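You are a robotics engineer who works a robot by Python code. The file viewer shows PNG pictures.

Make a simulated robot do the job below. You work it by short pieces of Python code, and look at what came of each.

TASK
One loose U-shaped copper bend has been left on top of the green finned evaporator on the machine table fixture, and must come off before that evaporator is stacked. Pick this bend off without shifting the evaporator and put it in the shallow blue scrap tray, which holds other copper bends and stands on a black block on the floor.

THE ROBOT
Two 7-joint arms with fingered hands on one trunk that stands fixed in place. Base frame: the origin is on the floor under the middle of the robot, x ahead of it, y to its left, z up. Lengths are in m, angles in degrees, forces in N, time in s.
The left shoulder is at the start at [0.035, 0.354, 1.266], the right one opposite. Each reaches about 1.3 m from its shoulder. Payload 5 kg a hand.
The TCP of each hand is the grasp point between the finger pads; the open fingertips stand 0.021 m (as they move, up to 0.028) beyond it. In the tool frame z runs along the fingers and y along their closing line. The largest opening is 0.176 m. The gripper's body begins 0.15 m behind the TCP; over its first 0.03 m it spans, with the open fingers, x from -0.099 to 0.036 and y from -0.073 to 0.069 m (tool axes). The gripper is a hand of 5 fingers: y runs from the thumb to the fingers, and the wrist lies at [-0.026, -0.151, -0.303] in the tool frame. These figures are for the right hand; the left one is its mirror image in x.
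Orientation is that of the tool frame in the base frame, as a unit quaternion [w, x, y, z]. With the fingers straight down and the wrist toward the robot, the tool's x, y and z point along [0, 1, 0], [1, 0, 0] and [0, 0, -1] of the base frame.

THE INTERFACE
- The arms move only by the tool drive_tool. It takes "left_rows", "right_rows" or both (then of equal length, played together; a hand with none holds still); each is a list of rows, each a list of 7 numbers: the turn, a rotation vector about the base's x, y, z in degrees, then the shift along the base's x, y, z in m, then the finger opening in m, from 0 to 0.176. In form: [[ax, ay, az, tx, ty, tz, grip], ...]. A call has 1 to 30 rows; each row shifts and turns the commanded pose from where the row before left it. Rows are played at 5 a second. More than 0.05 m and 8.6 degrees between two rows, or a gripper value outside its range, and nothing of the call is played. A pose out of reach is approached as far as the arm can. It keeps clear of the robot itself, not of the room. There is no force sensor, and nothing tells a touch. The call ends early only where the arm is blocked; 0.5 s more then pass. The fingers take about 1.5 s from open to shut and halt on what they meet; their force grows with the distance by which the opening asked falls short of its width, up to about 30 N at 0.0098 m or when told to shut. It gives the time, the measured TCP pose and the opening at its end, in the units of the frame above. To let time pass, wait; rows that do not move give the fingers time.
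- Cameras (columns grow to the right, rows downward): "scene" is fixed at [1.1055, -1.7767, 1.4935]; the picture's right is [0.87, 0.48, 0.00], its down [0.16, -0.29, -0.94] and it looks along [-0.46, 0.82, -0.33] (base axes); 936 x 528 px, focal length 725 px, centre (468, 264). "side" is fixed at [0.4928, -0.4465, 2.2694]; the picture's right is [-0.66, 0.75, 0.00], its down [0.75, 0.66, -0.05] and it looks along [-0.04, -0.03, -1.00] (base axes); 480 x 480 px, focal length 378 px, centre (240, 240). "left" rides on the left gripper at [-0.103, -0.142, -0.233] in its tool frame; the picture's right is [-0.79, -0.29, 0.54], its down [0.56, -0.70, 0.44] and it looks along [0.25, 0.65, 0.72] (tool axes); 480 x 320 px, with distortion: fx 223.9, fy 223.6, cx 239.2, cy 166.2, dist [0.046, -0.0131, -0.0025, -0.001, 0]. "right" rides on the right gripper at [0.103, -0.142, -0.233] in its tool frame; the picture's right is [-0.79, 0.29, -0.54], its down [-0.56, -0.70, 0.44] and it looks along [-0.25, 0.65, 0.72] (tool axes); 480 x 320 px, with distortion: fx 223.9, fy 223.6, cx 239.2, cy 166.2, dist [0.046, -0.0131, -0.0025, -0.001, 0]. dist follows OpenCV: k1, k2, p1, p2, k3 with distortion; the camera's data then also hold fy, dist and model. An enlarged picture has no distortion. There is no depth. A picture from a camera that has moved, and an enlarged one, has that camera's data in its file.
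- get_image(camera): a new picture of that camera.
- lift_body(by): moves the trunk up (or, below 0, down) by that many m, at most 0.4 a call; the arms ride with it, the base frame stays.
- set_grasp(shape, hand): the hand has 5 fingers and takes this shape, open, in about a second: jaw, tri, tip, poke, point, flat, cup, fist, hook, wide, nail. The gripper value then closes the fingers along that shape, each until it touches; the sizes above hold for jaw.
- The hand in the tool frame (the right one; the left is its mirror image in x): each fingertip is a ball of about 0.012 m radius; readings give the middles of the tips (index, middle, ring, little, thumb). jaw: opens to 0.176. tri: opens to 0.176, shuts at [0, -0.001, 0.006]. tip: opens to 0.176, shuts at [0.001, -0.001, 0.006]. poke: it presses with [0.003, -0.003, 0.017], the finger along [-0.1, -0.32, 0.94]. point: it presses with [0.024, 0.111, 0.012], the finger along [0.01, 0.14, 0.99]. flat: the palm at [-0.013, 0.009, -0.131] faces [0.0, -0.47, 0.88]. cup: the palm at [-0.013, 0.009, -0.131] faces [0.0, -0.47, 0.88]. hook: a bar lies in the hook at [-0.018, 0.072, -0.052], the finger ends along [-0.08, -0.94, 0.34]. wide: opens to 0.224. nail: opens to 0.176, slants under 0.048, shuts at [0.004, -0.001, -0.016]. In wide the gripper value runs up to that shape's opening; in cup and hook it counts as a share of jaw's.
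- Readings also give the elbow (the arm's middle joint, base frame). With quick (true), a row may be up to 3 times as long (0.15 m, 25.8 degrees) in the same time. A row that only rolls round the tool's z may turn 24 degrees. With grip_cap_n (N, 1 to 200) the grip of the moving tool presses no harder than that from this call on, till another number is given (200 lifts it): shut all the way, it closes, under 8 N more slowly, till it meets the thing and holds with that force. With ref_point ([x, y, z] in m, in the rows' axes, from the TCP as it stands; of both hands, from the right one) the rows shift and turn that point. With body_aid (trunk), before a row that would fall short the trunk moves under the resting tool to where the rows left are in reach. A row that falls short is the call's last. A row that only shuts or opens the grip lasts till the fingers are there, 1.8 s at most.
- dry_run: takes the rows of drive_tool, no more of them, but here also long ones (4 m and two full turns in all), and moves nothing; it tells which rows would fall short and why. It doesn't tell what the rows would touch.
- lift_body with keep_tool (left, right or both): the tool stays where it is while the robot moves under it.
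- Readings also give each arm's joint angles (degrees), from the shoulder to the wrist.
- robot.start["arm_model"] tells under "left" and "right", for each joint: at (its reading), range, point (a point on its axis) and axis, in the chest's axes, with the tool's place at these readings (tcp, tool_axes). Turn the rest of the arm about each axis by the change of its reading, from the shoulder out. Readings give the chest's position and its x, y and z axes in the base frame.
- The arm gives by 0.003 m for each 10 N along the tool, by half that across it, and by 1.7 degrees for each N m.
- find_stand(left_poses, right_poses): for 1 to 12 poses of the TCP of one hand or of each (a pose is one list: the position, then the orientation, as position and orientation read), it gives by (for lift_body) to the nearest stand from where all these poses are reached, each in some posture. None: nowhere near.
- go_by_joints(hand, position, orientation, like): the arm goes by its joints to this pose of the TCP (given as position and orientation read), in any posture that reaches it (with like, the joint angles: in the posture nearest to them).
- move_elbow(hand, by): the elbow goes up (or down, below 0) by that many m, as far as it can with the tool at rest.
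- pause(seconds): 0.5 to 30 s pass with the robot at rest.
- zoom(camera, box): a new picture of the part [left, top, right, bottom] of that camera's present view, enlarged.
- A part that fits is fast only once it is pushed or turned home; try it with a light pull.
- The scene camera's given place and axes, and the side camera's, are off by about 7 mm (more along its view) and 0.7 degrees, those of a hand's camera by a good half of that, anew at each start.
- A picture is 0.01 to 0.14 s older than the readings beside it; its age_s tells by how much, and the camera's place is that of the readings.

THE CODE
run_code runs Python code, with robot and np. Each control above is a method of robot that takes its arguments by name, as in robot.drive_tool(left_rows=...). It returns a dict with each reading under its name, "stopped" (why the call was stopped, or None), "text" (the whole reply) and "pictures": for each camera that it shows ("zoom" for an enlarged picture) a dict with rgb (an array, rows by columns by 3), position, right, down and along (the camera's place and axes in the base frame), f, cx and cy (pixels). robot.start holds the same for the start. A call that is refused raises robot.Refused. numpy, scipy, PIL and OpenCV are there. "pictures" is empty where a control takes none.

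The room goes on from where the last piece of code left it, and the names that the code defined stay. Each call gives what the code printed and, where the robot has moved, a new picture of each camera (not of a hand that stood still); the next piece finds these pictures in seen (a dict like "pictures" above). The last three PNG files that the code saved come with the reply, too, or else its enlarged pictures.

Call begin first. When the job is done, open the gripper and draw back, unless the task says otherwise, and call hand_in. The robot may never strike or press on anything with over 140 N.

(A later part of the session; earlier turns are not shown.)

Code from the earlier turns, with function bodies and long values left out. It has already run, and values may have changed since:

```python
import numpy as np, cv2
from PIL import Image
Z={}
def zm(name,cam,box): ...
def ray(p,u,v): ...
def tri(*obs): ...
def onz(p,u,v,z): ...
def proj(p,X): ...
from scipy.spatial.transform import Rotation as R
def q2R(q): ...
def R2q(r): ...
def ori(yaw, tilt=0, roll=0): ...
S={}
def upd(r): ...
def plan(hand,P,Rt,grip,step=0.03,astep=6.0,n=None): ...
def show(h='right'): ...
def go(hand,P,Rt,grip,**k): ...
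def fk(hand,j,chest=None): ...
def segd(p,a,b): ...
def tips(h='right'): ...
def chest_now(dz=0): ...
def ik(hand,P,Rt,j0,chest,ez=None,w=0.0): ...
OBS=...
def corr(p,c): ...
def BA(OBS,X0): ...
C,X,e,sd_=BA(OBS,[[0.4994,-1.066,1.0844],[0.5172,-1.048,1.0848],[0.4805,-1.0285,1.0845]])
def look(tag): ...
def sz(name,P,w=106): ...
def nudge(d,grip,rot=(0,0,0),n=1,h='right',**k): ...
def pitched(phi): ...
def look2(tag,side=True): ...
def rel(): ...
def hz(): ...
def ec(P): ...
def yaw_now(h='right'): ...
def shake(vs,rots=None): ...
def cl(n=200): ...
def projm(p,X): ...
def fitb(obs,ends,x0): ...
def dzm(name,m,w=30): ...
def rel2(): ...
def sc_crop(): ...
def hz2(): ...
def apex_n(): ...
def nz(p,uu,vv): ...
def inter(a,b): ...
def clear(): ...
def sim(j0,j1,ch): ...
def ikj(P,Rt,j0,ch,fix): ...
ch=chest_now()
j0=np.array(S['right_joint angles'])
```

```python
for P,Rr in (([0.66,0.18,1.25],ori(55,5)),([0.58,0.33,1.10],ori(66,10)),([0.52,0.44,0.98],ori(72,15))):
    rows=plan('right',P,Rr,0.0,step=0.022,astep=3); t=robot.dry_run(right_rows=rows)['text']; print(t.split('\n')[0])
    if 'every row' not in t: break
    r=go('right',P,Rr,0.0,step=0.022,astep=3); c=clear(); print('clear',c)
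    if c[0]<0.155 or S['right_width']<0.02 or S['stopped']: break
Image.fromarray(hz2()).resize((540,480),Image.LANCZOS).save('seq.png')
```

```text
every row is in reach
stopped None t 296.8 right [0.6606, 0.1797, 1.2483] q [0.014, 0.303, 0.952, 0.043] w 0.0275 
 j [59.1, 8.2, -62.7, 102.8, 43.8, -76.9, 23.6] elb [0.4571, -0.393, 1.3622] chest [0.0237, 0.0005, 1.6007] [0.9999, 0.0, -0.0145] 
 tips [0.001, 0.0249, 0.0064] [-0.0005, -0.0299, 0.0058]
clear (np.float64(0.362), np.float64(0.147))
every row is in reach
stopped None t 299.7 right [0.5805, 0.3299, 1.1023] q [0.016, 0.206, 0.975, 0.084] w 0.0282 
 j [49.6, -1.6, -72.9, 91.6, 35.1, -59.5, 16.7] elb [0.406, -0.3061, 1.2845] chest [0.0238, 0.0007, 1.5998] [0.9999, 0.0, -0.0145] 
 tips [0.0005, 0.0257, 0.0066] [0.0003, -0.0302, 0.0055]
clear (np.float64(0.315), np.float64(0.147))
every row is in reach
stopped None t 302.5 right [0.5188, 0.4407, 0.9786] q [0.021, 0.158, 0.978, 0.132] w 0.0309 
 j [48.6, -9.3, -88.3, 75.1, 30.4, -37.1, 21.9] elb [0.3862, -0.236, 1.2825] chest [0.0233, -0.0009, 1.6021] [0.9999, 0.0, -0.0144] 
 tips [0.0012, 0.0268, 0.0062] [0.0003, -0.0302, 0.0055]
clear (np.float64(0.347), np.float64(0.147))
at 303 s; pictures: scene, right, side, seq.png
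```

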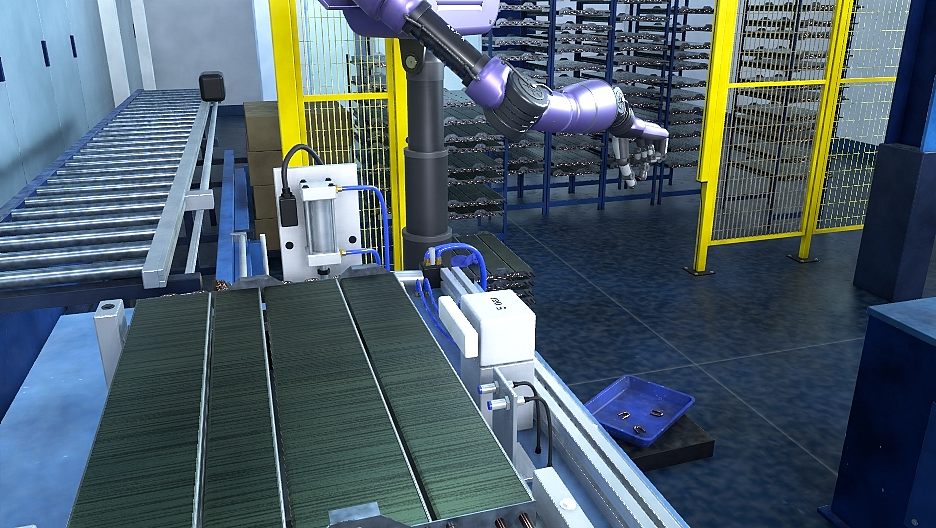

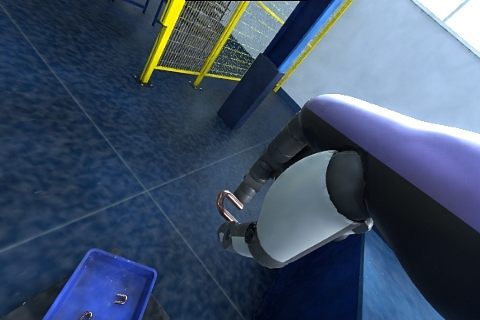

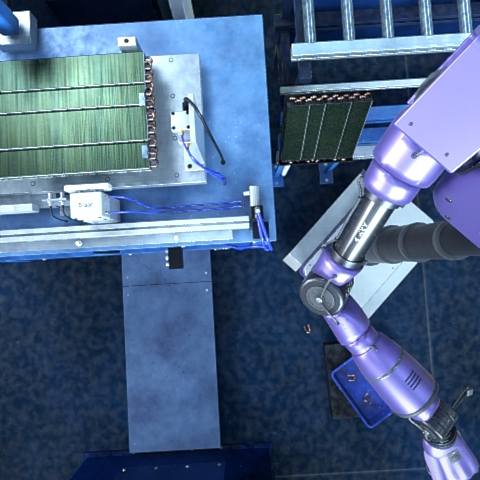

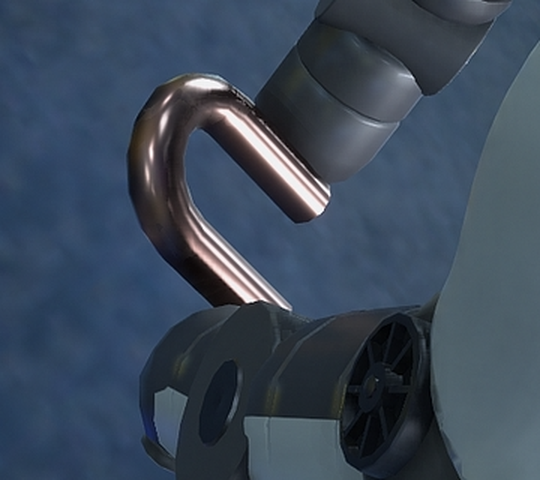

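```python
r=go('right',[0.51,0.46,0.95],ori(72,15),0.0,step=0.02)
upd(robot.move_elbow(hand='right',by=-0.06)); show()
def hclear():
    pts,tcp,T,_=fk('right',S['right_joint angles'],chest_now())
    return [round(min(segd(np.r_[o,0],np.r_[pts[a][:2],0],np.r_[pts[b][:2],0]) for o in ([0.39,-0.39],[0.42,-0.41],[0.33,-0.45],[0.2,-0.58])),3) for a,b in ((1,3),(3,5))]
print(hclear())
if min(hclear())>0.165:
    upd(robot.lift_body(by=-0.3)); show(); print(hclear(),S['left_position'],S['trunk travel left (down, up)'])
Image.fromarray(hz2()).resize((540,480),Image.LANCZOS).save('seq.png')
```

```text
stopped None t 303.5 right [0.5099, 0.461, 0.9509] q [0.022, 0.153, 0.98, 0.129] w 0.028 
 j [47.0, -12.4, -89.3, 69.4, 30.1, -34.5, 20.4] elb [0.3702, -0.211, 1.2758] chest [0.0234, 0.0003, 1.6015] [0.9999, 0.0, -0.0144] 
 tips [0.0012, 0.0263, 0.0074] [0.0003, -0.0302, 0.0055]
stopped None t 305.0 right [0.5096, 0.4615, 0.9506] q [0.022, 0.153, 0.98, 0.129] w 0.0256 
 j [34.5, -14.2, -73.2, 69.6, 27.0, -41.0, 1.3] elb [0.2992, -0.1964, 1.2151] chest [0.0229, 0.0013, 1.6] [0.9999, 0.0, -0.0147] 
 tips [0.0012, 0.0263, 0.0074] [-0.0001, -0.0307, 0.0063]
[np.float64(0.203), np.float64(0.206)]
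stopped None t 309.4 right [0.5085, 0.4598, 0.6486] q [0.021, 0.153, 0.98, 0.128] w 0.03 
 j [30.2, -16.3, -65.2, 70.6, 23.7, -44.5, -7.4] elb [0.2609, -0.182, 0.8902] chest [0.03, 0.0003, 1.2998] [0.9983, 0.0, -0.0582] 
 tips [0.0012, 0.0263, 0.0074] [0.0001, -0.0302, 0.0048]
[np.float64(0.234), np.float64(0.237)] [0.5515, 0.9806, 1.2499] [-0.458, 0.343]
at 309 s; pictures: scene, right, left, side, seq.png
```

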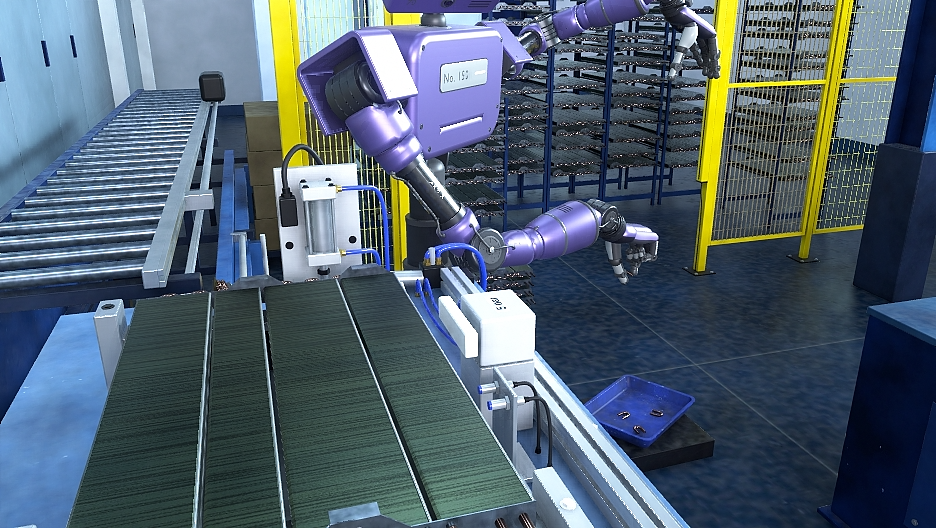

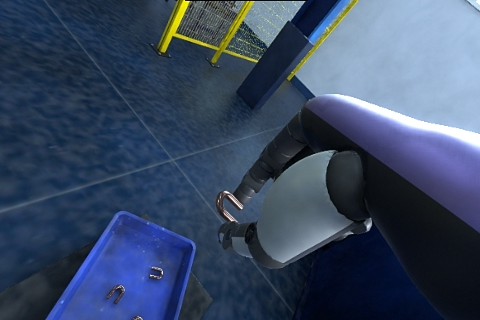

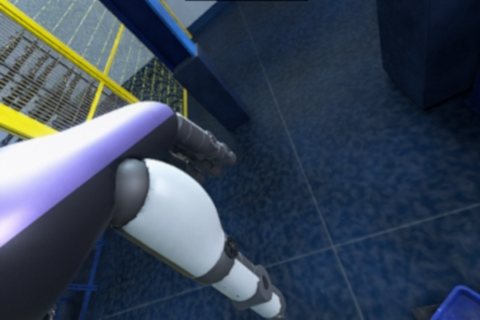

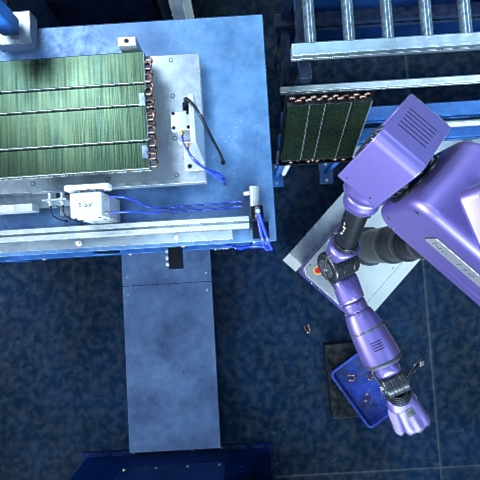

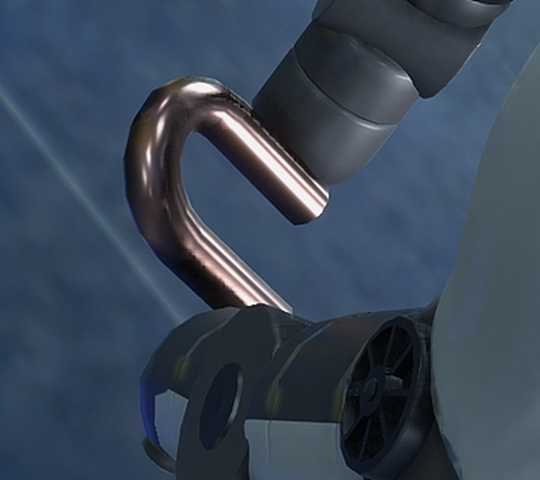

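```python
zm('b1','side',[270,200,400,330])
upd(robot.lift_body(by=-0.25)); show(); print(hclear(),S['left_position'],S['left_elbow'],S['trunk travel left (down, up)'])
zm('b2','side',[270,150,450,330])
zm('hA','right',[60,180,280,320]); SA=dict(S)
```

```text
b1 (480, 480, 3) {'position': array([ 0.4928, -0.4465,  2.2694]), 'right': array([-0.6644,  0.7474,  0.    ]), 'down': array([ 0.7464,  0.6635, -0.0518]), 'along': array([-0.0387, -0.0344, -0.9987]), 'f': 1395.8, 'cx': -110.8, 'cy': 147.7, 'age_s': 0.047}
stopped None t 313.0 right [0.5094, 0.4602, 0.3998] q [0.019, 0.153, 0.98, 0.128] w 0.0306 
 j [32.8, -17.6, -61.6, 75.0, 17.9, -48.3, -10.7] elb [0.2509, -0.1746, 0.62] chest [0.069, -0.0001, 1.0519] [0.9734, -0.0001, -0.2289] 
 tips [0.0012, 0.0263, 0.0074] [0.0001, -0.0302, 0.0048]
[np.float64(0.243), np.float64(0.254)] [0.5517, 0.9814, 1.0] [-0.0167, 0.8319, 1.1809] [-0.208, 0.593]
b2 (480, 480, 3) {'position': array([ 0.4928, -0.4465,  2.2694]), 'right': array([-0.6644,  0.7474,  0.    ]), 'down': array([ 0.7464,  0.6635, -0.0518]), 'along': array([-0.0387, -0.0344, -0.9987]), 'f': 1008.1, 'cx': -80.0, 'cy': 240.0, 'age_s': 0.018}
hA (320, 480, 3) {'position': array([0.353 , 0.3036, 0.5893]), 'right': array([ 0.7975, -0.1063,  0.5938]), 'down': array([ 0.3587, -0.7079, -0.6085]), 'along': array([ 0.485 ,  0.6984, -0.5264]), 'f': 498.5, 'cx': 389.1, 'cy': -24.6, 'age_s': 0.043}
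at 313 s; pictures: scene, right, left, side, b1.png, b2.png, hA.png
```

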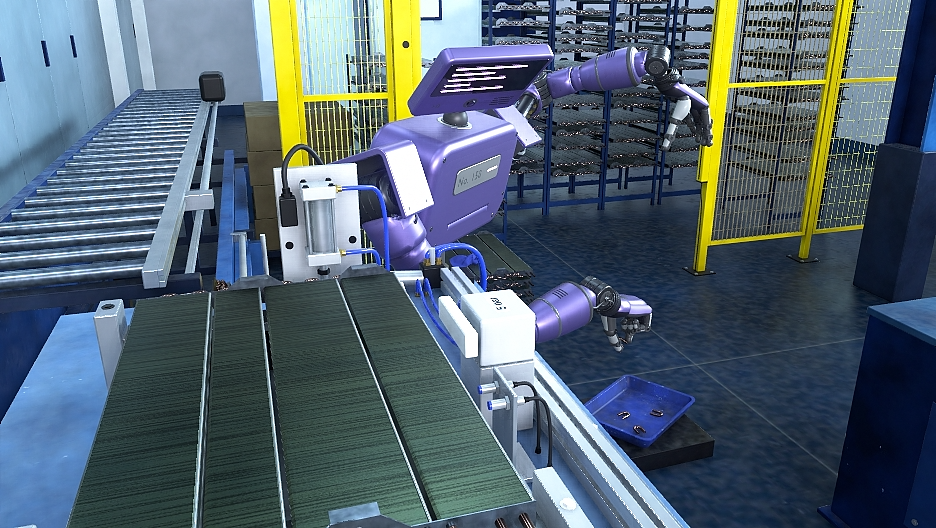

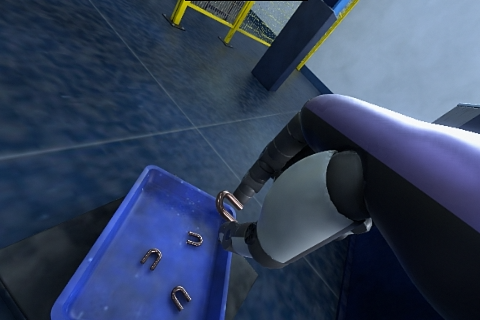

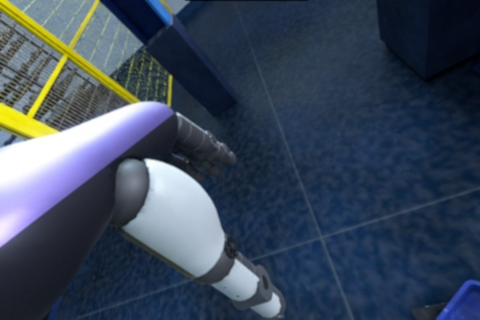

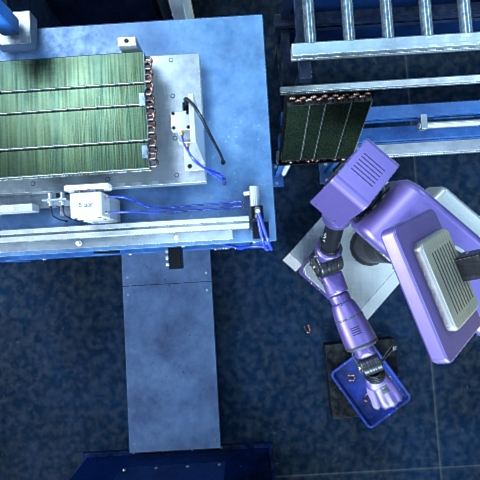

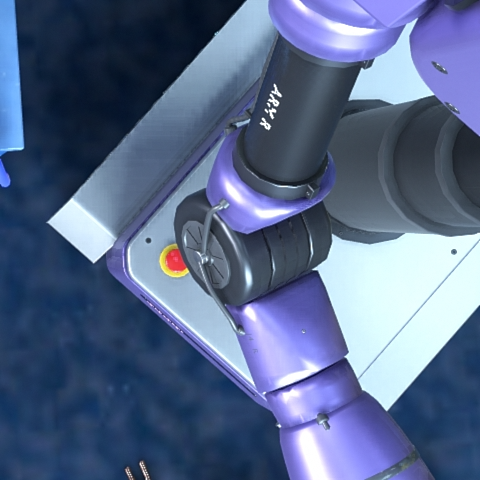

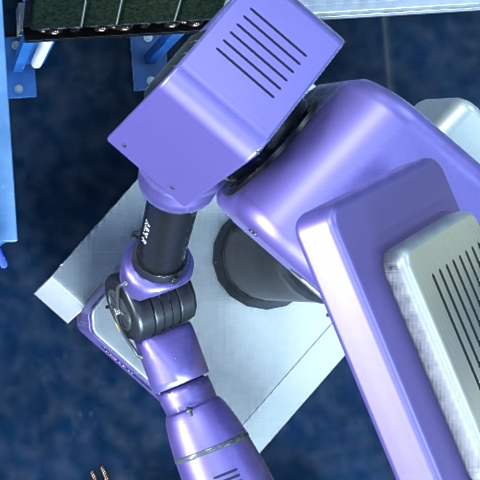

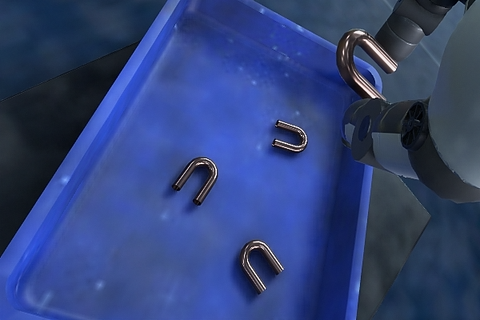

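```python
pa=corr(Z['hA'],C[0]); pd=corr(Z['tr1'],C[2]); ps=corr(Z['tr2'],C[1])
for a,b,c in (((368,245),(239,225),(197,180)),((492,238),(228,310),(291,137)),((428,300),(167,231),(260,267))):
    print(tri((ps,*a),(pd,*b),(pa,*c)))
T=tips(); print(T[0],T[4],proj(corr(seen['scene'],C[1]),T[4]))
upd(robot.move_elbow(hand='right',by=0.09)); show(); print(hclear())
upd(robot.lift_body(by=-0.11)); show(); print(hclear(),S['trunk travel left (down, up)'])
zm('b2','side',[230,150,410,330]); zm('hB','right',[60,180,280,320]);
```

```text
(array([0.5085, 0.5258, 0.0965]), [np.float64(0.003691095760833317), np.float64(0.004694598449914779), np.float64(0.005541064251732977)])
(array([0.6095, 0.5926, 0.0973]), [np.float64(0.005594561451706462), np.float64(0.005077496003041532), np.float64(0.0055562555297805965)])
(array([0.5838, 0.4556, 0.0965]), [np.float64(0.007115466485088779), np.float64(0.005555401815186454), np.float64(0.007798378473417238)])
[0.5166 0.4866 0.3994] [0.5008 0.4336 0.3874] [618.5886 352.5567]
stopped None t 315.2 right [0.509, 0.4603, 0.3985] q [0.019, 0.153, 0.98, 0.128] w 0.028 
 j [58.0, -11.5, -90.9, 75.3, 24.3, -38.2, 26.6] elb [0.4168, -0.2171, 0.7092] chest [0.069, 0.0018, 1.0493] [0.9732, -0.0001, -0.2301] 
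 tips [0.0014, 0.0251, 0.0066] [0.0001, -0.0302, 0.0048]
[np.float64(0.148), np.float64(0.177)]
stopped None t 317.1 right [0.5097, 0.4607, 0.2906] q [0.021, 0.15, 0.98, 0.127] w 0.0303 
 j [46.9, -13.6, -72.8, 78.7, 17.9, -47.2, 4.1] elb [0.3298, -0.2047, 0.5132] chest [0.0991, 0.0, 0.9386] [0.9348, 0.0001, -0.3551] 
 tips [0.0011, 0.0263, 0.0073] [0.0009, -0.0293, 0.0047]
[np.float64(0.186), np.float64(0.196)] [-0.098, 0.703]
b2 (480, 480, 3) {'position': array([ 0.4928, -0.4465,  2.2694]), 'right': array([-0.6644,  0.7474,  0.    ]), 'down': array([ 0.7464,  0.6635, -0.0518]), 'along': array([-0.0387, -0.0344, -0.9987]), 'f': 1008.1, 'cx': 26.7, 'cy': 240.0, 'age_s': 0.049}
hB (320, 480, 3) {'position': array([0.3507, 0.3039, 0.4796]), 'right': array([ 0.7948, -0.1043,  0.5978]), 'down': array([ 0.363 , -0.7076, -0.6061]), 'along': array([ 0.4863,  0.6989, -0.5245]), 'f': 498.5, 'cx': 389.1, 'cy': -24.6, 'age_s': 0.041}
at 317 s; pictures: scene, right, left, side, b2.png, hB.png
```

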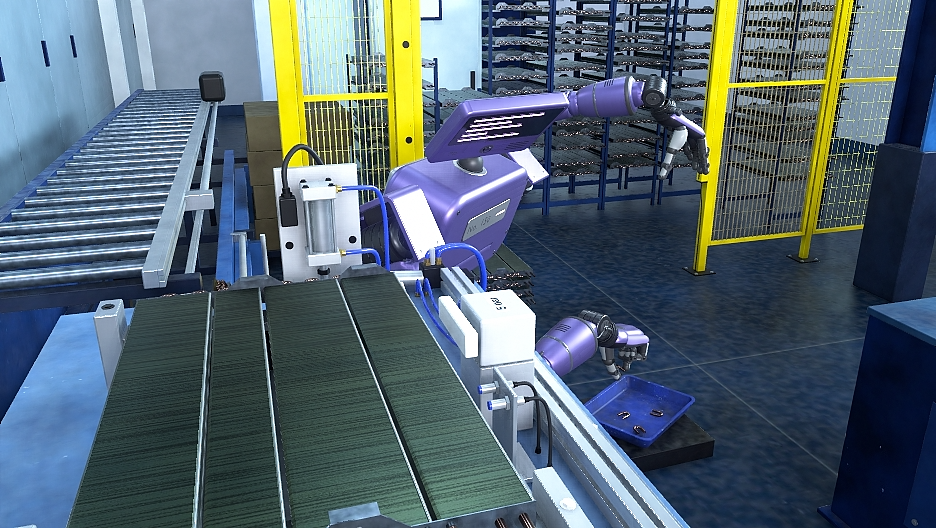

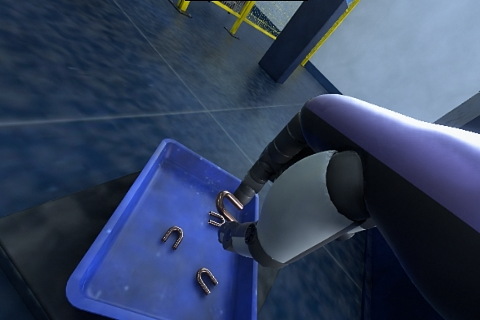

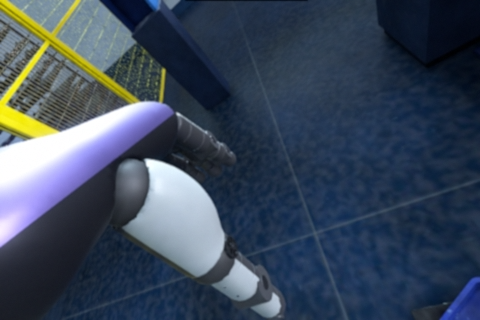

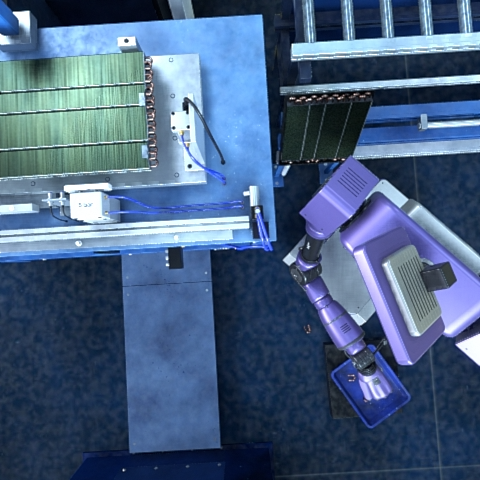

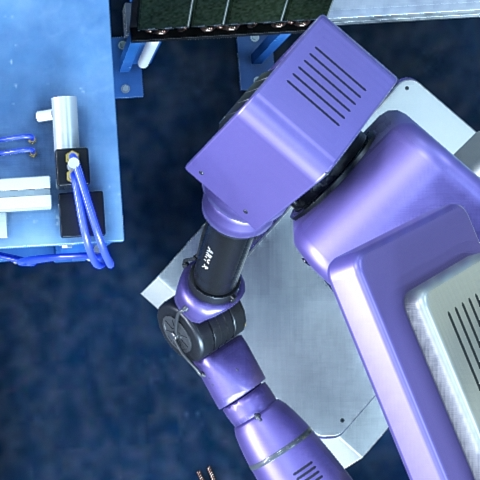

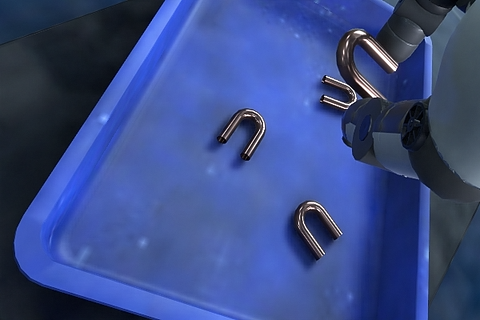

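```python
pa=corr(Z['hA'],C[0]); pb=corr(Z['hB'],C[0])
pts_=[('b1 end1',(176,188),(221,141)),('b1 end2',(197,203),(245,158)),('b1 apex',(203,161),(250,113)),('b3 end1',(264,291),(322,256)),('b3 end2',(281,270),(340,234)),('b3 apex',(253,245),(308,205)),('b2 end1',(277,123),(324,78)),('b2 end2',(274,142),(321,98))]
for n,a,b in pts_:
    X_,e_=tri((pa,*a),(pb,*b)); print(n,X_,np.round(e_,4),onz(pb,*b,0.0965))
for n,b in (('rim corner',(16,262)),('rim near',(170,318)),('rim left',(150,20)),('floor corner',(55,258)),('floor near',(290,318)),('floor left',(120,130))):
    print(n,onz(pb,*b,0.135 if 'rim' in n else 0.092))
for P,Rr in (([0.475,0.468,0.115],ori(72,15)),([0.475,0.468,0.115],ori(75,8)),([0.475,0.468,0.115],ori(90,10))):
    print(robot.dry_run(right_rows=plan('right',P,Rr,0.0,step=0.02))['text'])
```

```text
b1 end1 [0.4975 0.523  0.0644] [0.0001 0.0001] [0.4858 0.5057 0.0965]
b1 end2 [0.5193 0.5092 0.0696] [0. 0.] [0.508  0.4954 0.0965]
b1 apex [0.5156 0.5479 0.0794] [0.0001 0.0001] [0.5085 0.5372 0.0965]
b3 end1 [0.5972 0.4353 0.0711] [0.0002 0.0002] [0.5815 0.427  0.0965]
b3 end2 [0.6094 0.4514 0.0814] [0.0001 0.0001] [0.5995 0.4455 0.0965]
b3 apex [0.5784 0.4727 0.0792] [0.0003 0.0003] [0.5682 0.4653 0.0965]
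b2 end1 [0.5969 0.6106 0.0799] [0.0003 0.0003] [0.5863 0.5978 0.0965]
b2 end2 [0.5988 0.5911 0.0704] [0.0006 0.0006] [0.5823 0.5728 0.0965]
rim corner [0.3724 0.3964 0.135 ]
rim near [0.4565 0.3738 0.135 ]
rim left [0.401  0.5726 0.135 ]
floor corner [0.3947 0.4122 0.092 ]
floor near [0.5565 0.3851 0.092 ]
floor left [0.4096 0.5004 0.092 ]
every row is in reach
right fingertips at the last pose, as now bent (base frame): [[0.483, 0.493, 0.114], [0.479, 0.433, 0.212], [0.506, 0.417, 0.222], [0.525, 0.408, 0.23], [0.467, 0.441, 0.102]]
right hand would fall short: row 9 (row 9: the arm would meet the robot's body; short by 0.019 m and 1.0 degrees; the last pose is in reach with the trunk moved by -0.05 m; with body_aid the robot looks for a place from which the rows are in reach)
right fingertips at the last pose, as now bent (base frame): [[0.482, 0.493, 0.111], [0.484, 0.445, 0.215], [0.512, 0.432, 0.226], [0.531, 0.424, 0.235], [0.468, 0.44, 0.105]]
right hand would fall short: row 9 (row 9: the arm would meet the robot's body; short by 0.008 m and 1.0 degrees; the last pose is in reach with the trunk moved by -0.05 m; with body_aid the robot looks for a place from which the rows are in reach)
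right fingertips at the last pose, as now bent (base frame): [[0.475, 0.494, 0.112], [0.489, 0.445, 0.214], [0.519, 0.439, 0.225], [0.54, 0.436, 0.234], [0.475, 0.439, 0.104]]
at 317 s; pictures: scene, side
```

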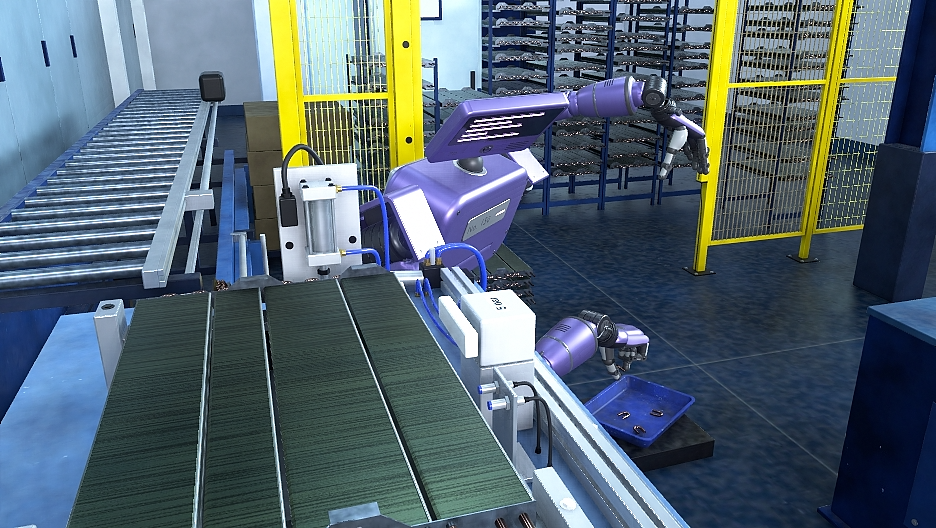

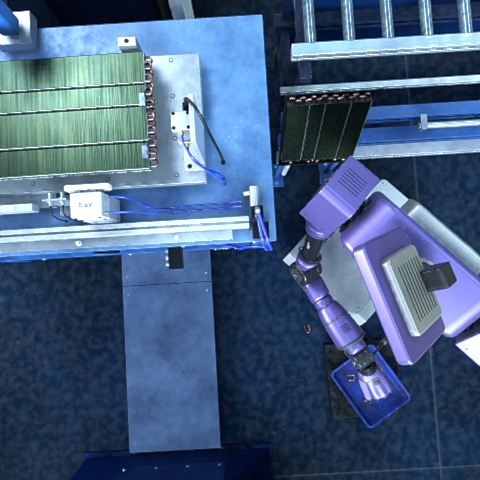

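```python
r=go('right',[0.478,0.465,0.23],ori(72,15),0.0,step=0.015); print(hclear())
r=go('right',[0.478,0.467,0.18],ori(72,15),0.0,step=0.012); print(hclear())
zm('hC','right',[110,150,330,300]); TC=tips()
zm('sC','scene',[580,370,686,430])
uu,vv=proj(corr(robot.start['pictures']['side'],C[2]),[0.48,0.47,0.12]); zm('dC','side',[float(uu-40),float(vv-40),float(uu+40),float(vv+40)])
for n,c in (('sC',1),('dC',2),('hC',0)):
    p=corr(Z[n],C[c]); print(n,proj(p,TC[0]),proj(p,TC[4]))
```

```text
stopped None t 319.3 right [0.4793, 0.463, 0.2281] q [0.021, 0.156, 0.979, 0.13] w 0.0305 
 j [52.1, -12.0, -85.7, 74.0, 14.4, -38.3, 20.4] elb [0.3618, -0.2142, 0.5304] chest [0.0993, 0.0003, 0.939] [0.9349, -0.0001, -0.355] 
 tips [0.0008, 0.0273, 0.0066] [0.0009, -0.0293, 0.0047]
[np.float64(0.165), np.float64(0.177)]
stopped None t 320.8 right [0.478, 0.4671, 0.1802] q [0.02, 0.156, 0.979, 0.13] w 0.0298 
 j [50.1, -13.4, -86.1, 67.1, 13.6, -32.7, 19.1] elb [0.345, -0.2008, 0.5249] chest [0.0993, 0.0002, 0.939] [0.9348, 0.0, -0.355] 
 tips [0.0013, 0.0253, 0.007] [-0.0004, -0.0304, 0.0048]
[np.float64(0.179), np.float64(0.192)]
hC (320, 480, 3) {'position': array([0.3185, 0.3091, 0.3705]), 'right': array([ 0.7946, -0.1162,  0.5959]), 'down': array([ 0.3544, -0.7082, -0.6106]), 'along': array([ 0.4929,  0.6964, -0.5215]), 'f': 481.4, 'cx': 279.7, 'cy': 34.7, 'age_s': 0.031}
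sC (528, 936, 3) {'position': array([ 1.1055, -1.7767,  1.4935]), 'right': array([0.8747, 0.4847, 0.    ]), 'down': array([ 0.1622, -0.2928, -0.9423]), 'along': array([-0.4567,  0.8242, -0.3347]), 'f': 6382.9, 'cx': -984.0, 'cy': -932.8, 'age_s': 0.028}
dC (480, 480, 3) {'position': array([ 0.4928, -0.4465,  2.2694]), 'right': array([-0.6644,  0.7474,  0.    ]), 'down': array([ 0.7464,  0.6635, -0.0518]), 'along': array([-0.0387, -0.0344, -0.9987]), 'f': 2268.1, 'cx': -516.6, 'cy': -520.8, 'age_s': 0.039}
sC [310.0443 240.8968] [230.969  316.3558]
dC [276.5613 279.5545] [239.6769 223.9562]
hC [280.793  100.8195] [257.599  178.0546]
at 321 s; pictures: scene, right, left, side, hC.png, sC.png, dC.png
```

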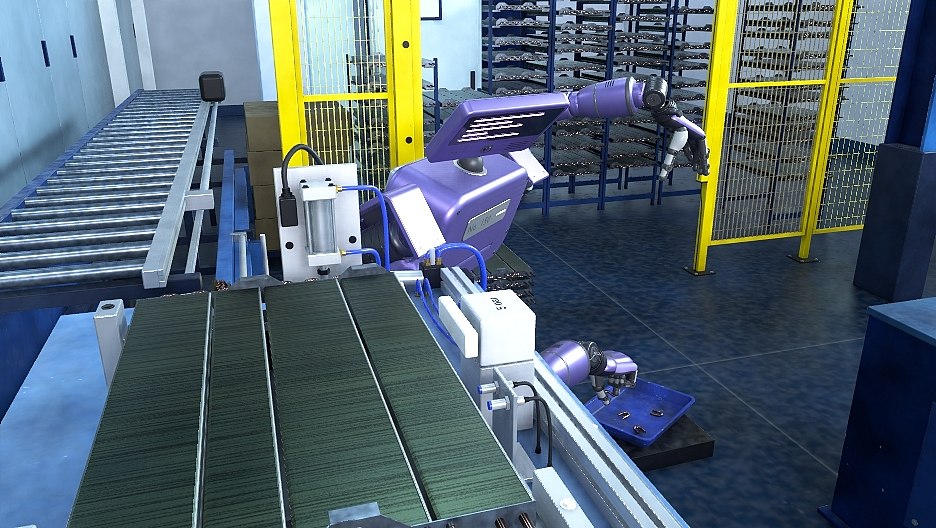

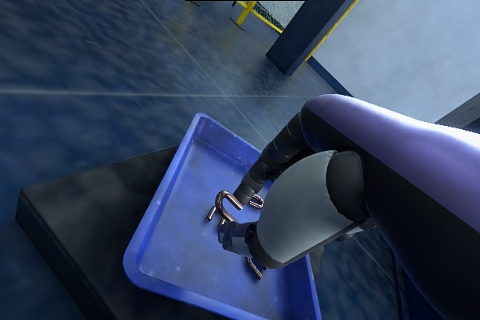

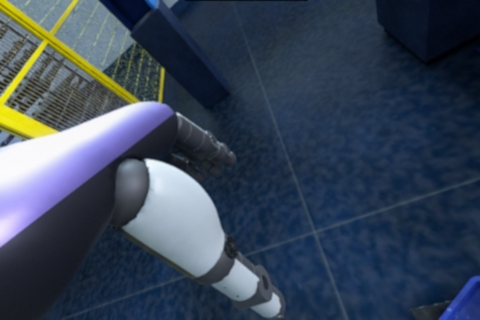

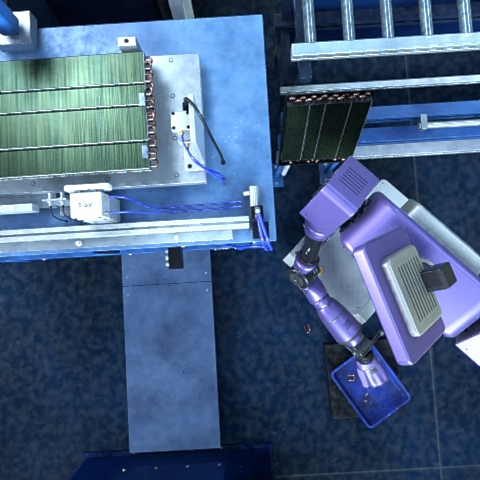

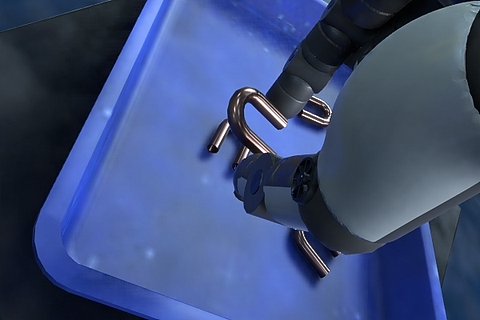

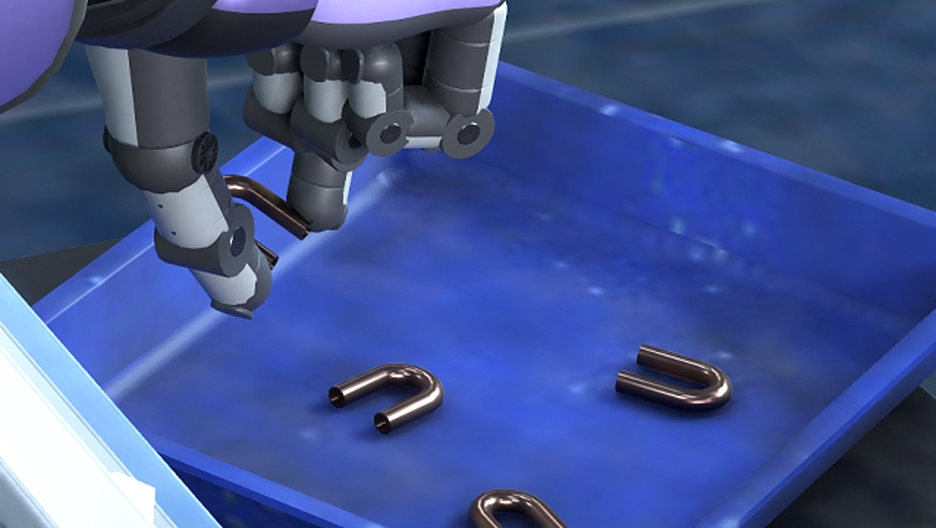

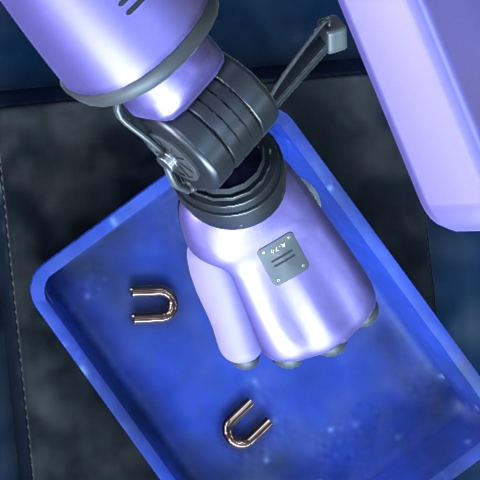

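```python
O2=[('scene',Z['sC'],TC[0],(317,201),3),('scene',Z['sC'],TC[4],(237,279),3),
('scene',Z['sC'],3,(336,396),2),('scene',Z['sC'],4,(381,423),2),('scene',Z['sC'],5,(618,382),2),('scene',Z['sC'],6,(640,355),2),
('hand',Z['hA'],3,(176,188),2),('hand',Z['hA'],4,(197,203),2),('hand',Z['hB'],3,(221,141),2),('hand',Z['hB'],4,(245,158),2),('hand',Z['hC'],3,(212,150),2),
('hand',Z['hA'],5,(274,142),2),('hand',Z['hA'],6,(277,123),2),('hand',Z['hB'],5,(321,98),2),('hand',Z['hB'],6,(324,78),2),
('side',Z['dC'],5,(251,401),1.5),('side',Z['dC'],6,(270,422),1.5),('side',Z['tr1'],3,(244,208),1.5),('side',Z['tr1'],4,(226,217),1.5),
('hand',Z['hA'],7,(264,291),2),('hand',Z['hB'],7,(322,256),2),('hand',Z['hC'],7,(325,275),2),('side',Z['dC'],7,(132,292),1.5)]
C2,X2,e,sd_=BA(OBS+O2,list(X)+[[0.49,0.51,0.08],[0.51,0.5,0.08],[0.59,0.58,0.08],[0.59,0.6,0.08],[0.59,0.43,0.08]])
print(C2);print(X2);print(e[2*len(OBS):].round(1));print(sd_[9:])
zf=X2[3:,2].mean()-0.0047; print('floor',zf)
pc=corr(Z['hC'],C2[0])
for n,b,z in (('rim corner',(34,240),zf+0.045),('rim near outer',(130,313),zf+0.045),('rim near inner',(200,311),zf+0.045),('rim left',(143,10),zf+0.045),('floor corner',(78,245),zf),('floor left',(140,90),zf)): print(n,onz(pc,*b,z))
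print('rim z',tri((corr(Z['tr2'],C2[1]),455,343),(corr(Z['tr1'],C2[2]),86,221)))
```

```text
[[-0.0021  0.0023 -0.0023 -0.0008 -0.0039  0.0038]
 [ 0.0042 -0.0062 -0.0016 -0.0053  0.0095  0.0037]
 [-0.002  -0.0004  0.0007 -0.0013 -0.0103 -0.0018]]
[[ 0.5144 -1.0701  1.0922]
 [ 0.5322 -1.0522  1.0923]
 [ 0.4957 -1.0336  1.092 ]
 [ 0.493   0.5156  0.0794]
 [ 0.5159  0.505   0.0789]
 [ 0.5933  0.5835  0.0788]
 [ 0.5959  0.6088  0.0791]
 [ 0.5919  0.4317  0.0807]]
[-0.4  0.7  0.  -0.1 -0.4  0.   0.1  0.1  0.1 -0.1  0.3 -0.2 -0.2  0.3
 -0.1  0.   0.7 -0.3  0.4 -0.4 -0.5 -0.6 -0.6  0.6 -0.4  0.4  0.3  0.6
 -0.2  0.6  0.5  0.3  0.3 -0.  -1.1  0.6  0.  -0.7 -0.2  0.5  0.6  0.6
 -0.3 -1.4 -0.4 -0.2 -0.8  0.8 -0.5 -0.2 -0.8  0.8  0.8 -1.2 -0.2 -0.6
  1.1  0.4 -0.4 -0.1  0.1 -0.1 -1.1 -0.2]
[0.0009 0.0015 0.0016 0.0009 0.0017 0.0018 0.001  0.0019 0.0019 0.001
 0.002  0.002  0.0017 0.0016 0.0031]
floor 0.07467252812409321
rim corner [0.3698 0.4101 0.1197]
rim near outer [0.4209 0.3819 0.1197]
rim near inner [0.4598 0.3853 0.1197]
rim left [0.4091 0.595  0.1197]
floor corner [0.404  0.4294 0.0747]
floor left [0.4313 0.5553 0.0747]
rim z (array([0.6469, 0.3464, 0.1165]), [np.float64(0.004468363509691943), np.float64(0.004468363509691955)])
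at 321 s; pictures: none, as the robot has not moved
```

```python
for P,Rr,n in (([0.48,0.46,0.106],ori(72,15),'a'),([0.48,0.46,0.104],ori(75,12),'b'),([0.48,0.46,0.103],ori(90,12)*R.from_euler('y',-15,degrees=True),'c'),([0.485,0.455,0.103],ori(100,12)*R.from_euler('y',-25,degrees=True),'d')):
    print(n,robot.dry_run(right_rows=plan('right',P,Rr,0.0,step=0.012,astep=4))['text'])
```

```text
a every row is in reach
right fingertips at the last pose, as now bent (base frame): [[0.487, 0.486, 0.107], [0.485, 0.428, 0.204], [0.51, 0.412, 0.214], [0.529, 0.402, 0.223], [0.471, 0.435, 0.094]]
b every row is in reach
right fingertips at the last pose, as now bent (base frame): [[0.485, 0.486, 0.103], [0.488, 0.433, 0.204], [0.514, 0.42, 0.214], [0.533, 0.41, 0.223], [0.472, 0.434, 0.094]]
c right hand would fall short: row 7 (row 7: the arm would meet the robot's body; short by 0.011 m and 3.0 degrees; no clear posture reaches the last pose from here; with body_aid the robot looks for a place from which the rows are in reach)
right fingertips at the last pose, as now bent (base frame): [[0.481, 0.487, 0.102], [0.468, 0.436, 0.203], [0.493, 0.428, 0.22], [0.511, 0.423, 0.235], [0.481, 0.433, 0.093]]
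d right hand would fall short: row 7, 8, 9 (row 7: the arm would meet the robot's body; short by 0.009 m and 4.0 degrees; no clear posture reaches the last pose from here; with body_aid the robot looks for a place from which the rows are in reach)
right fingertips at the last pose, as now bent (base frame): [[0.482, 0.482, 0.102], [0.46, 0.427, 0.2], [0.483, 0.423, 0.22], [0.498, 0.42, 0.238], [0.492, 0.429, 0.093]]
at 321 s; pictures: scene, side
```

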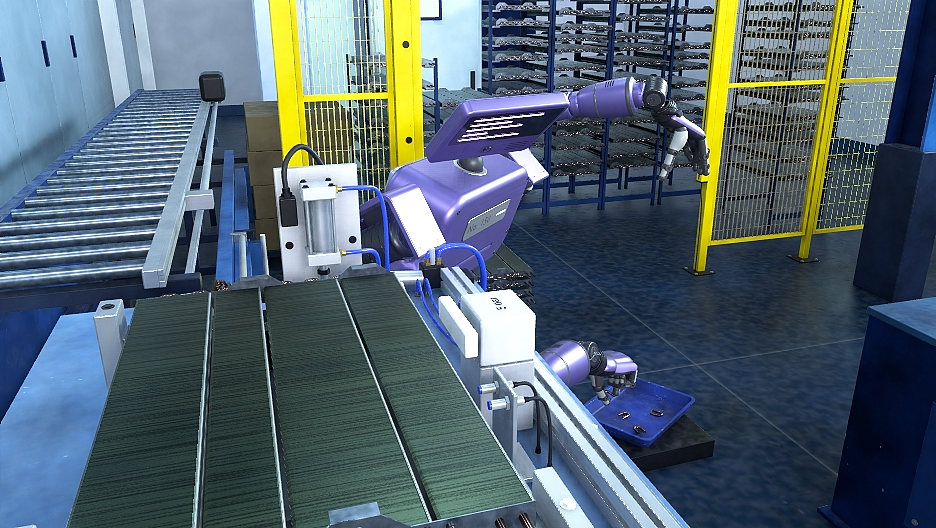

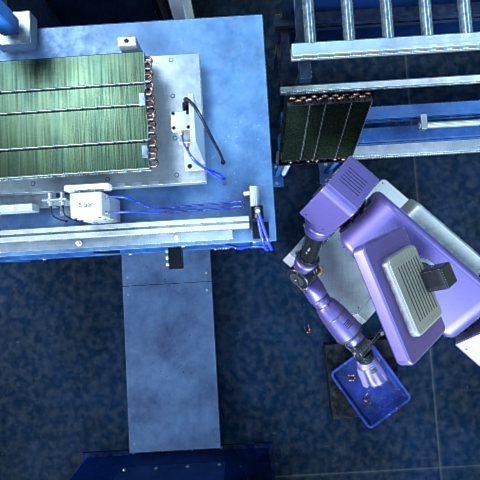

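```python
r=go('right',[0.478,0.467,0.123],ori(75,12),0.0,step=0.01); print(hclear(),tips()[[0,4]])
zm('hD','right',[110,150,330,300]); zm('sD','scene',[570,380,676,440]);
```

```text
stopped None t 322.5 right [0.477, 0.4685, 0.1238] q [0.015, 0.13, 0.986, 0.102] w 0.0276 
 j [52.9, -17.1, -91.2, 56.2, 22.0, -27.1, 14.8] elb [0.3597, -0.1728, 0.539] chest [0.0995, 0.0002, 0.9385] [0.9346, -0.0001, -0.3556] 
 tips [0.0013, 0.0253, 0.007] [-0.0004, -0.0304, 0.0048]
[np.float64(0.192), np.float64(0.22)] [[0.4825 0.4941 0.1221]
 [0.47   0.4406 0.1129]]
hD (320, 480, 3) {'position': array([0.3301, 0.3133, 0.3246]), 'right': array([ 0.807 , -0.041 ,  0.5892]), 'down': array([ 0.3843, -0.721 , -0.5766]), 'along': array([ 0.4483,  0.6918, -0.566 ]), 'f': 481.4, 'cx': 279.7, 'cy': 34.7, 'age_s': 0.032}
sD (528, 936, 3) {'position': array([ 1.1055, -1.7767,  1.4935]), 'right': array([0.8747, 0.4847, 0.    ]), 'down': array([ 0.1622, -0.2928, -0.9423]), 'along': array([-0.4567,  0.8242, -0.3347]), 'f': 6382.9, 'cx': -896.0, 'cy': -1020.8, 'age_s': 0.028}
at 322 s; pictures: scene, right, side, hD.png, sD.png
```

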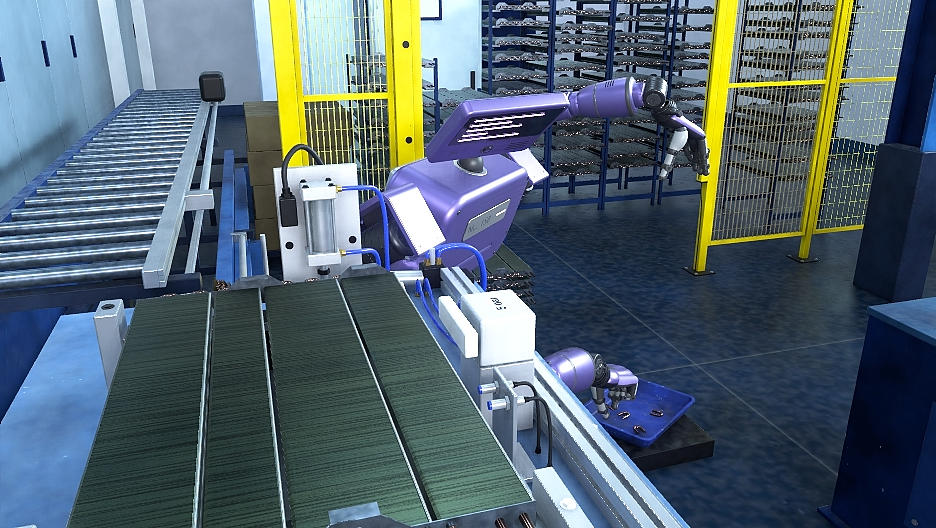

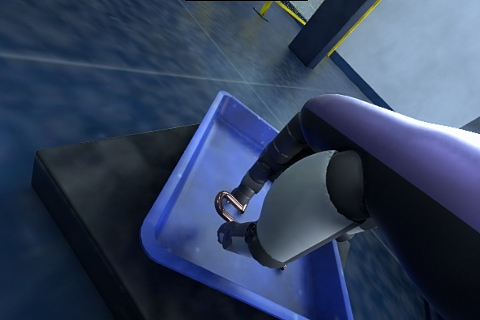

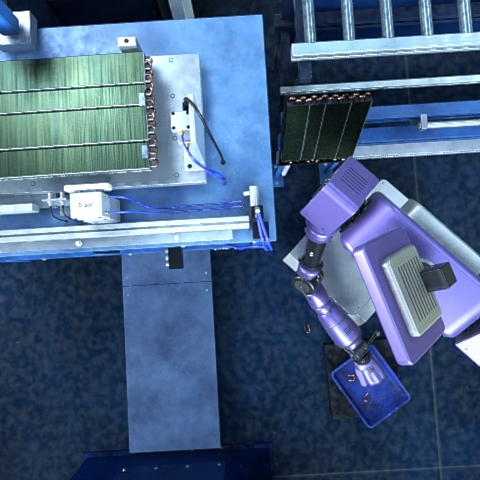

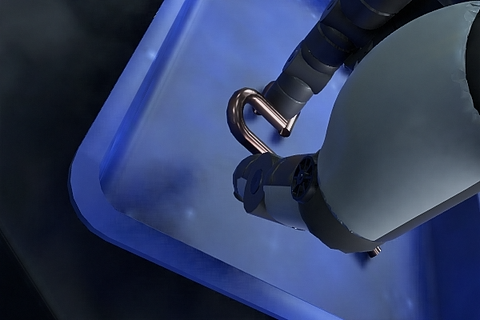

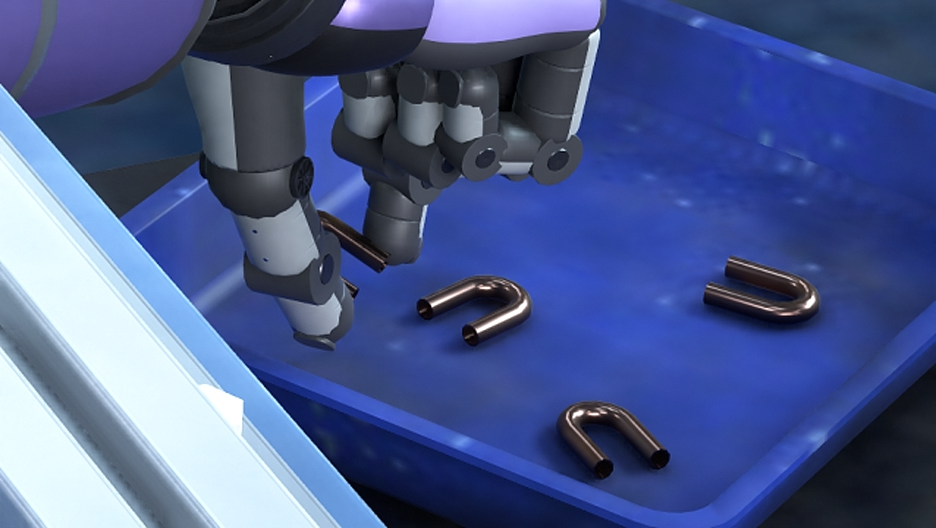

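```python
nudge([0,0,-0.019],0.0,n=5); show(); print(tips()[[0,4]])
zm('sE','scene',[570,380,676,440])
upd(robot.drive_tool(right_rows=[[0,0,0,0,0,0,w] for w in (0.028,0.032,0.036,0.040,0.043,0.043,0.043)])); show()
zm('sF','scene',[570,380,676,440]); zm('hF','right',[150,160,300,270]);
```

```text
stopped None t 324.0 right [0.4777, 0.4692, 0.1047] q [0.014, 0.13, 0.986, 0.102] w 0.0289 
 j [52.3, -18.2, -91.7, 52.3, 22.8, -24.4, 13.6] elb [0.349, -0.1651, 0.5434] chest [0.0994, 0.0002, 0.9385] [0.9346, -0.0001, -0.3556] 
 tips [0.0006, 0.0268, 0.0074] [-0.0004, -0.0304, 0.0048]
[[0.4843 0.4962 0.1029]
 [0.4706 0.4413 0.0938]]
sE (528, 936, 3) {'position': array([ 1.1055, -1.7767,  1.4935]), 'right': array([0.8747, 0.4847, 0.    ]), 'down': array([ 0.1622, -0.2928, -0.9423]), 'along': array([-0.4567,  0.8242, -0.3347]), 'f': 6382.9, 'cx': -896.0, 'cy': -1020.8, 'age_s': 0.045}
stopped None t 326.4 right [0.4777, 0.4693, 0.1046] q [0.015, 0.13, 0.986, 0.102] w 0.0425 
 j [52.2, -18.2, -91.7, 52.3, 22.7, -24.4, 13.6] elb [0.3502, -0.1624, 0.5417] chest [0.0994, 0.0003, 0.9385] [0.9346, -0.0001, -0.3556] 
 tips [0.0012, 0.0347, 0.0072] [-0.0011, -0.0354, 0.0048]
sF (528, 936, 3) {'position': array([ 1.1055, -1.7767,  1.4935]), 'right': array([0.8747, 0.4847, 0.    ]), 'down': array([ 0.1622, -0.2928, -0.9423]), 'along': array([-0.4567,  0.8242, -0.3347]), 'f': 6382.9, 'cx': -896.0, 'cy': -1020.8, 'age_s': 0.045}
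hF (320, 480, 3) {'position': array([0.3298, 0.3153, 0.3034]), 'right': array([ 0.8063, -0.0414,  0.5901]), 'down': array([ 0.3853, -0.7202, -0.5769]), 'along': array([ 0.4488,  0.6926, -0.5647]), 'f': 653.8, 'cx': 280.5, 'cy': 18.1, 'age_s': 0.016}
at 326 s; pictures: scene, right, side, sE.png, sF.png, hF.png
```

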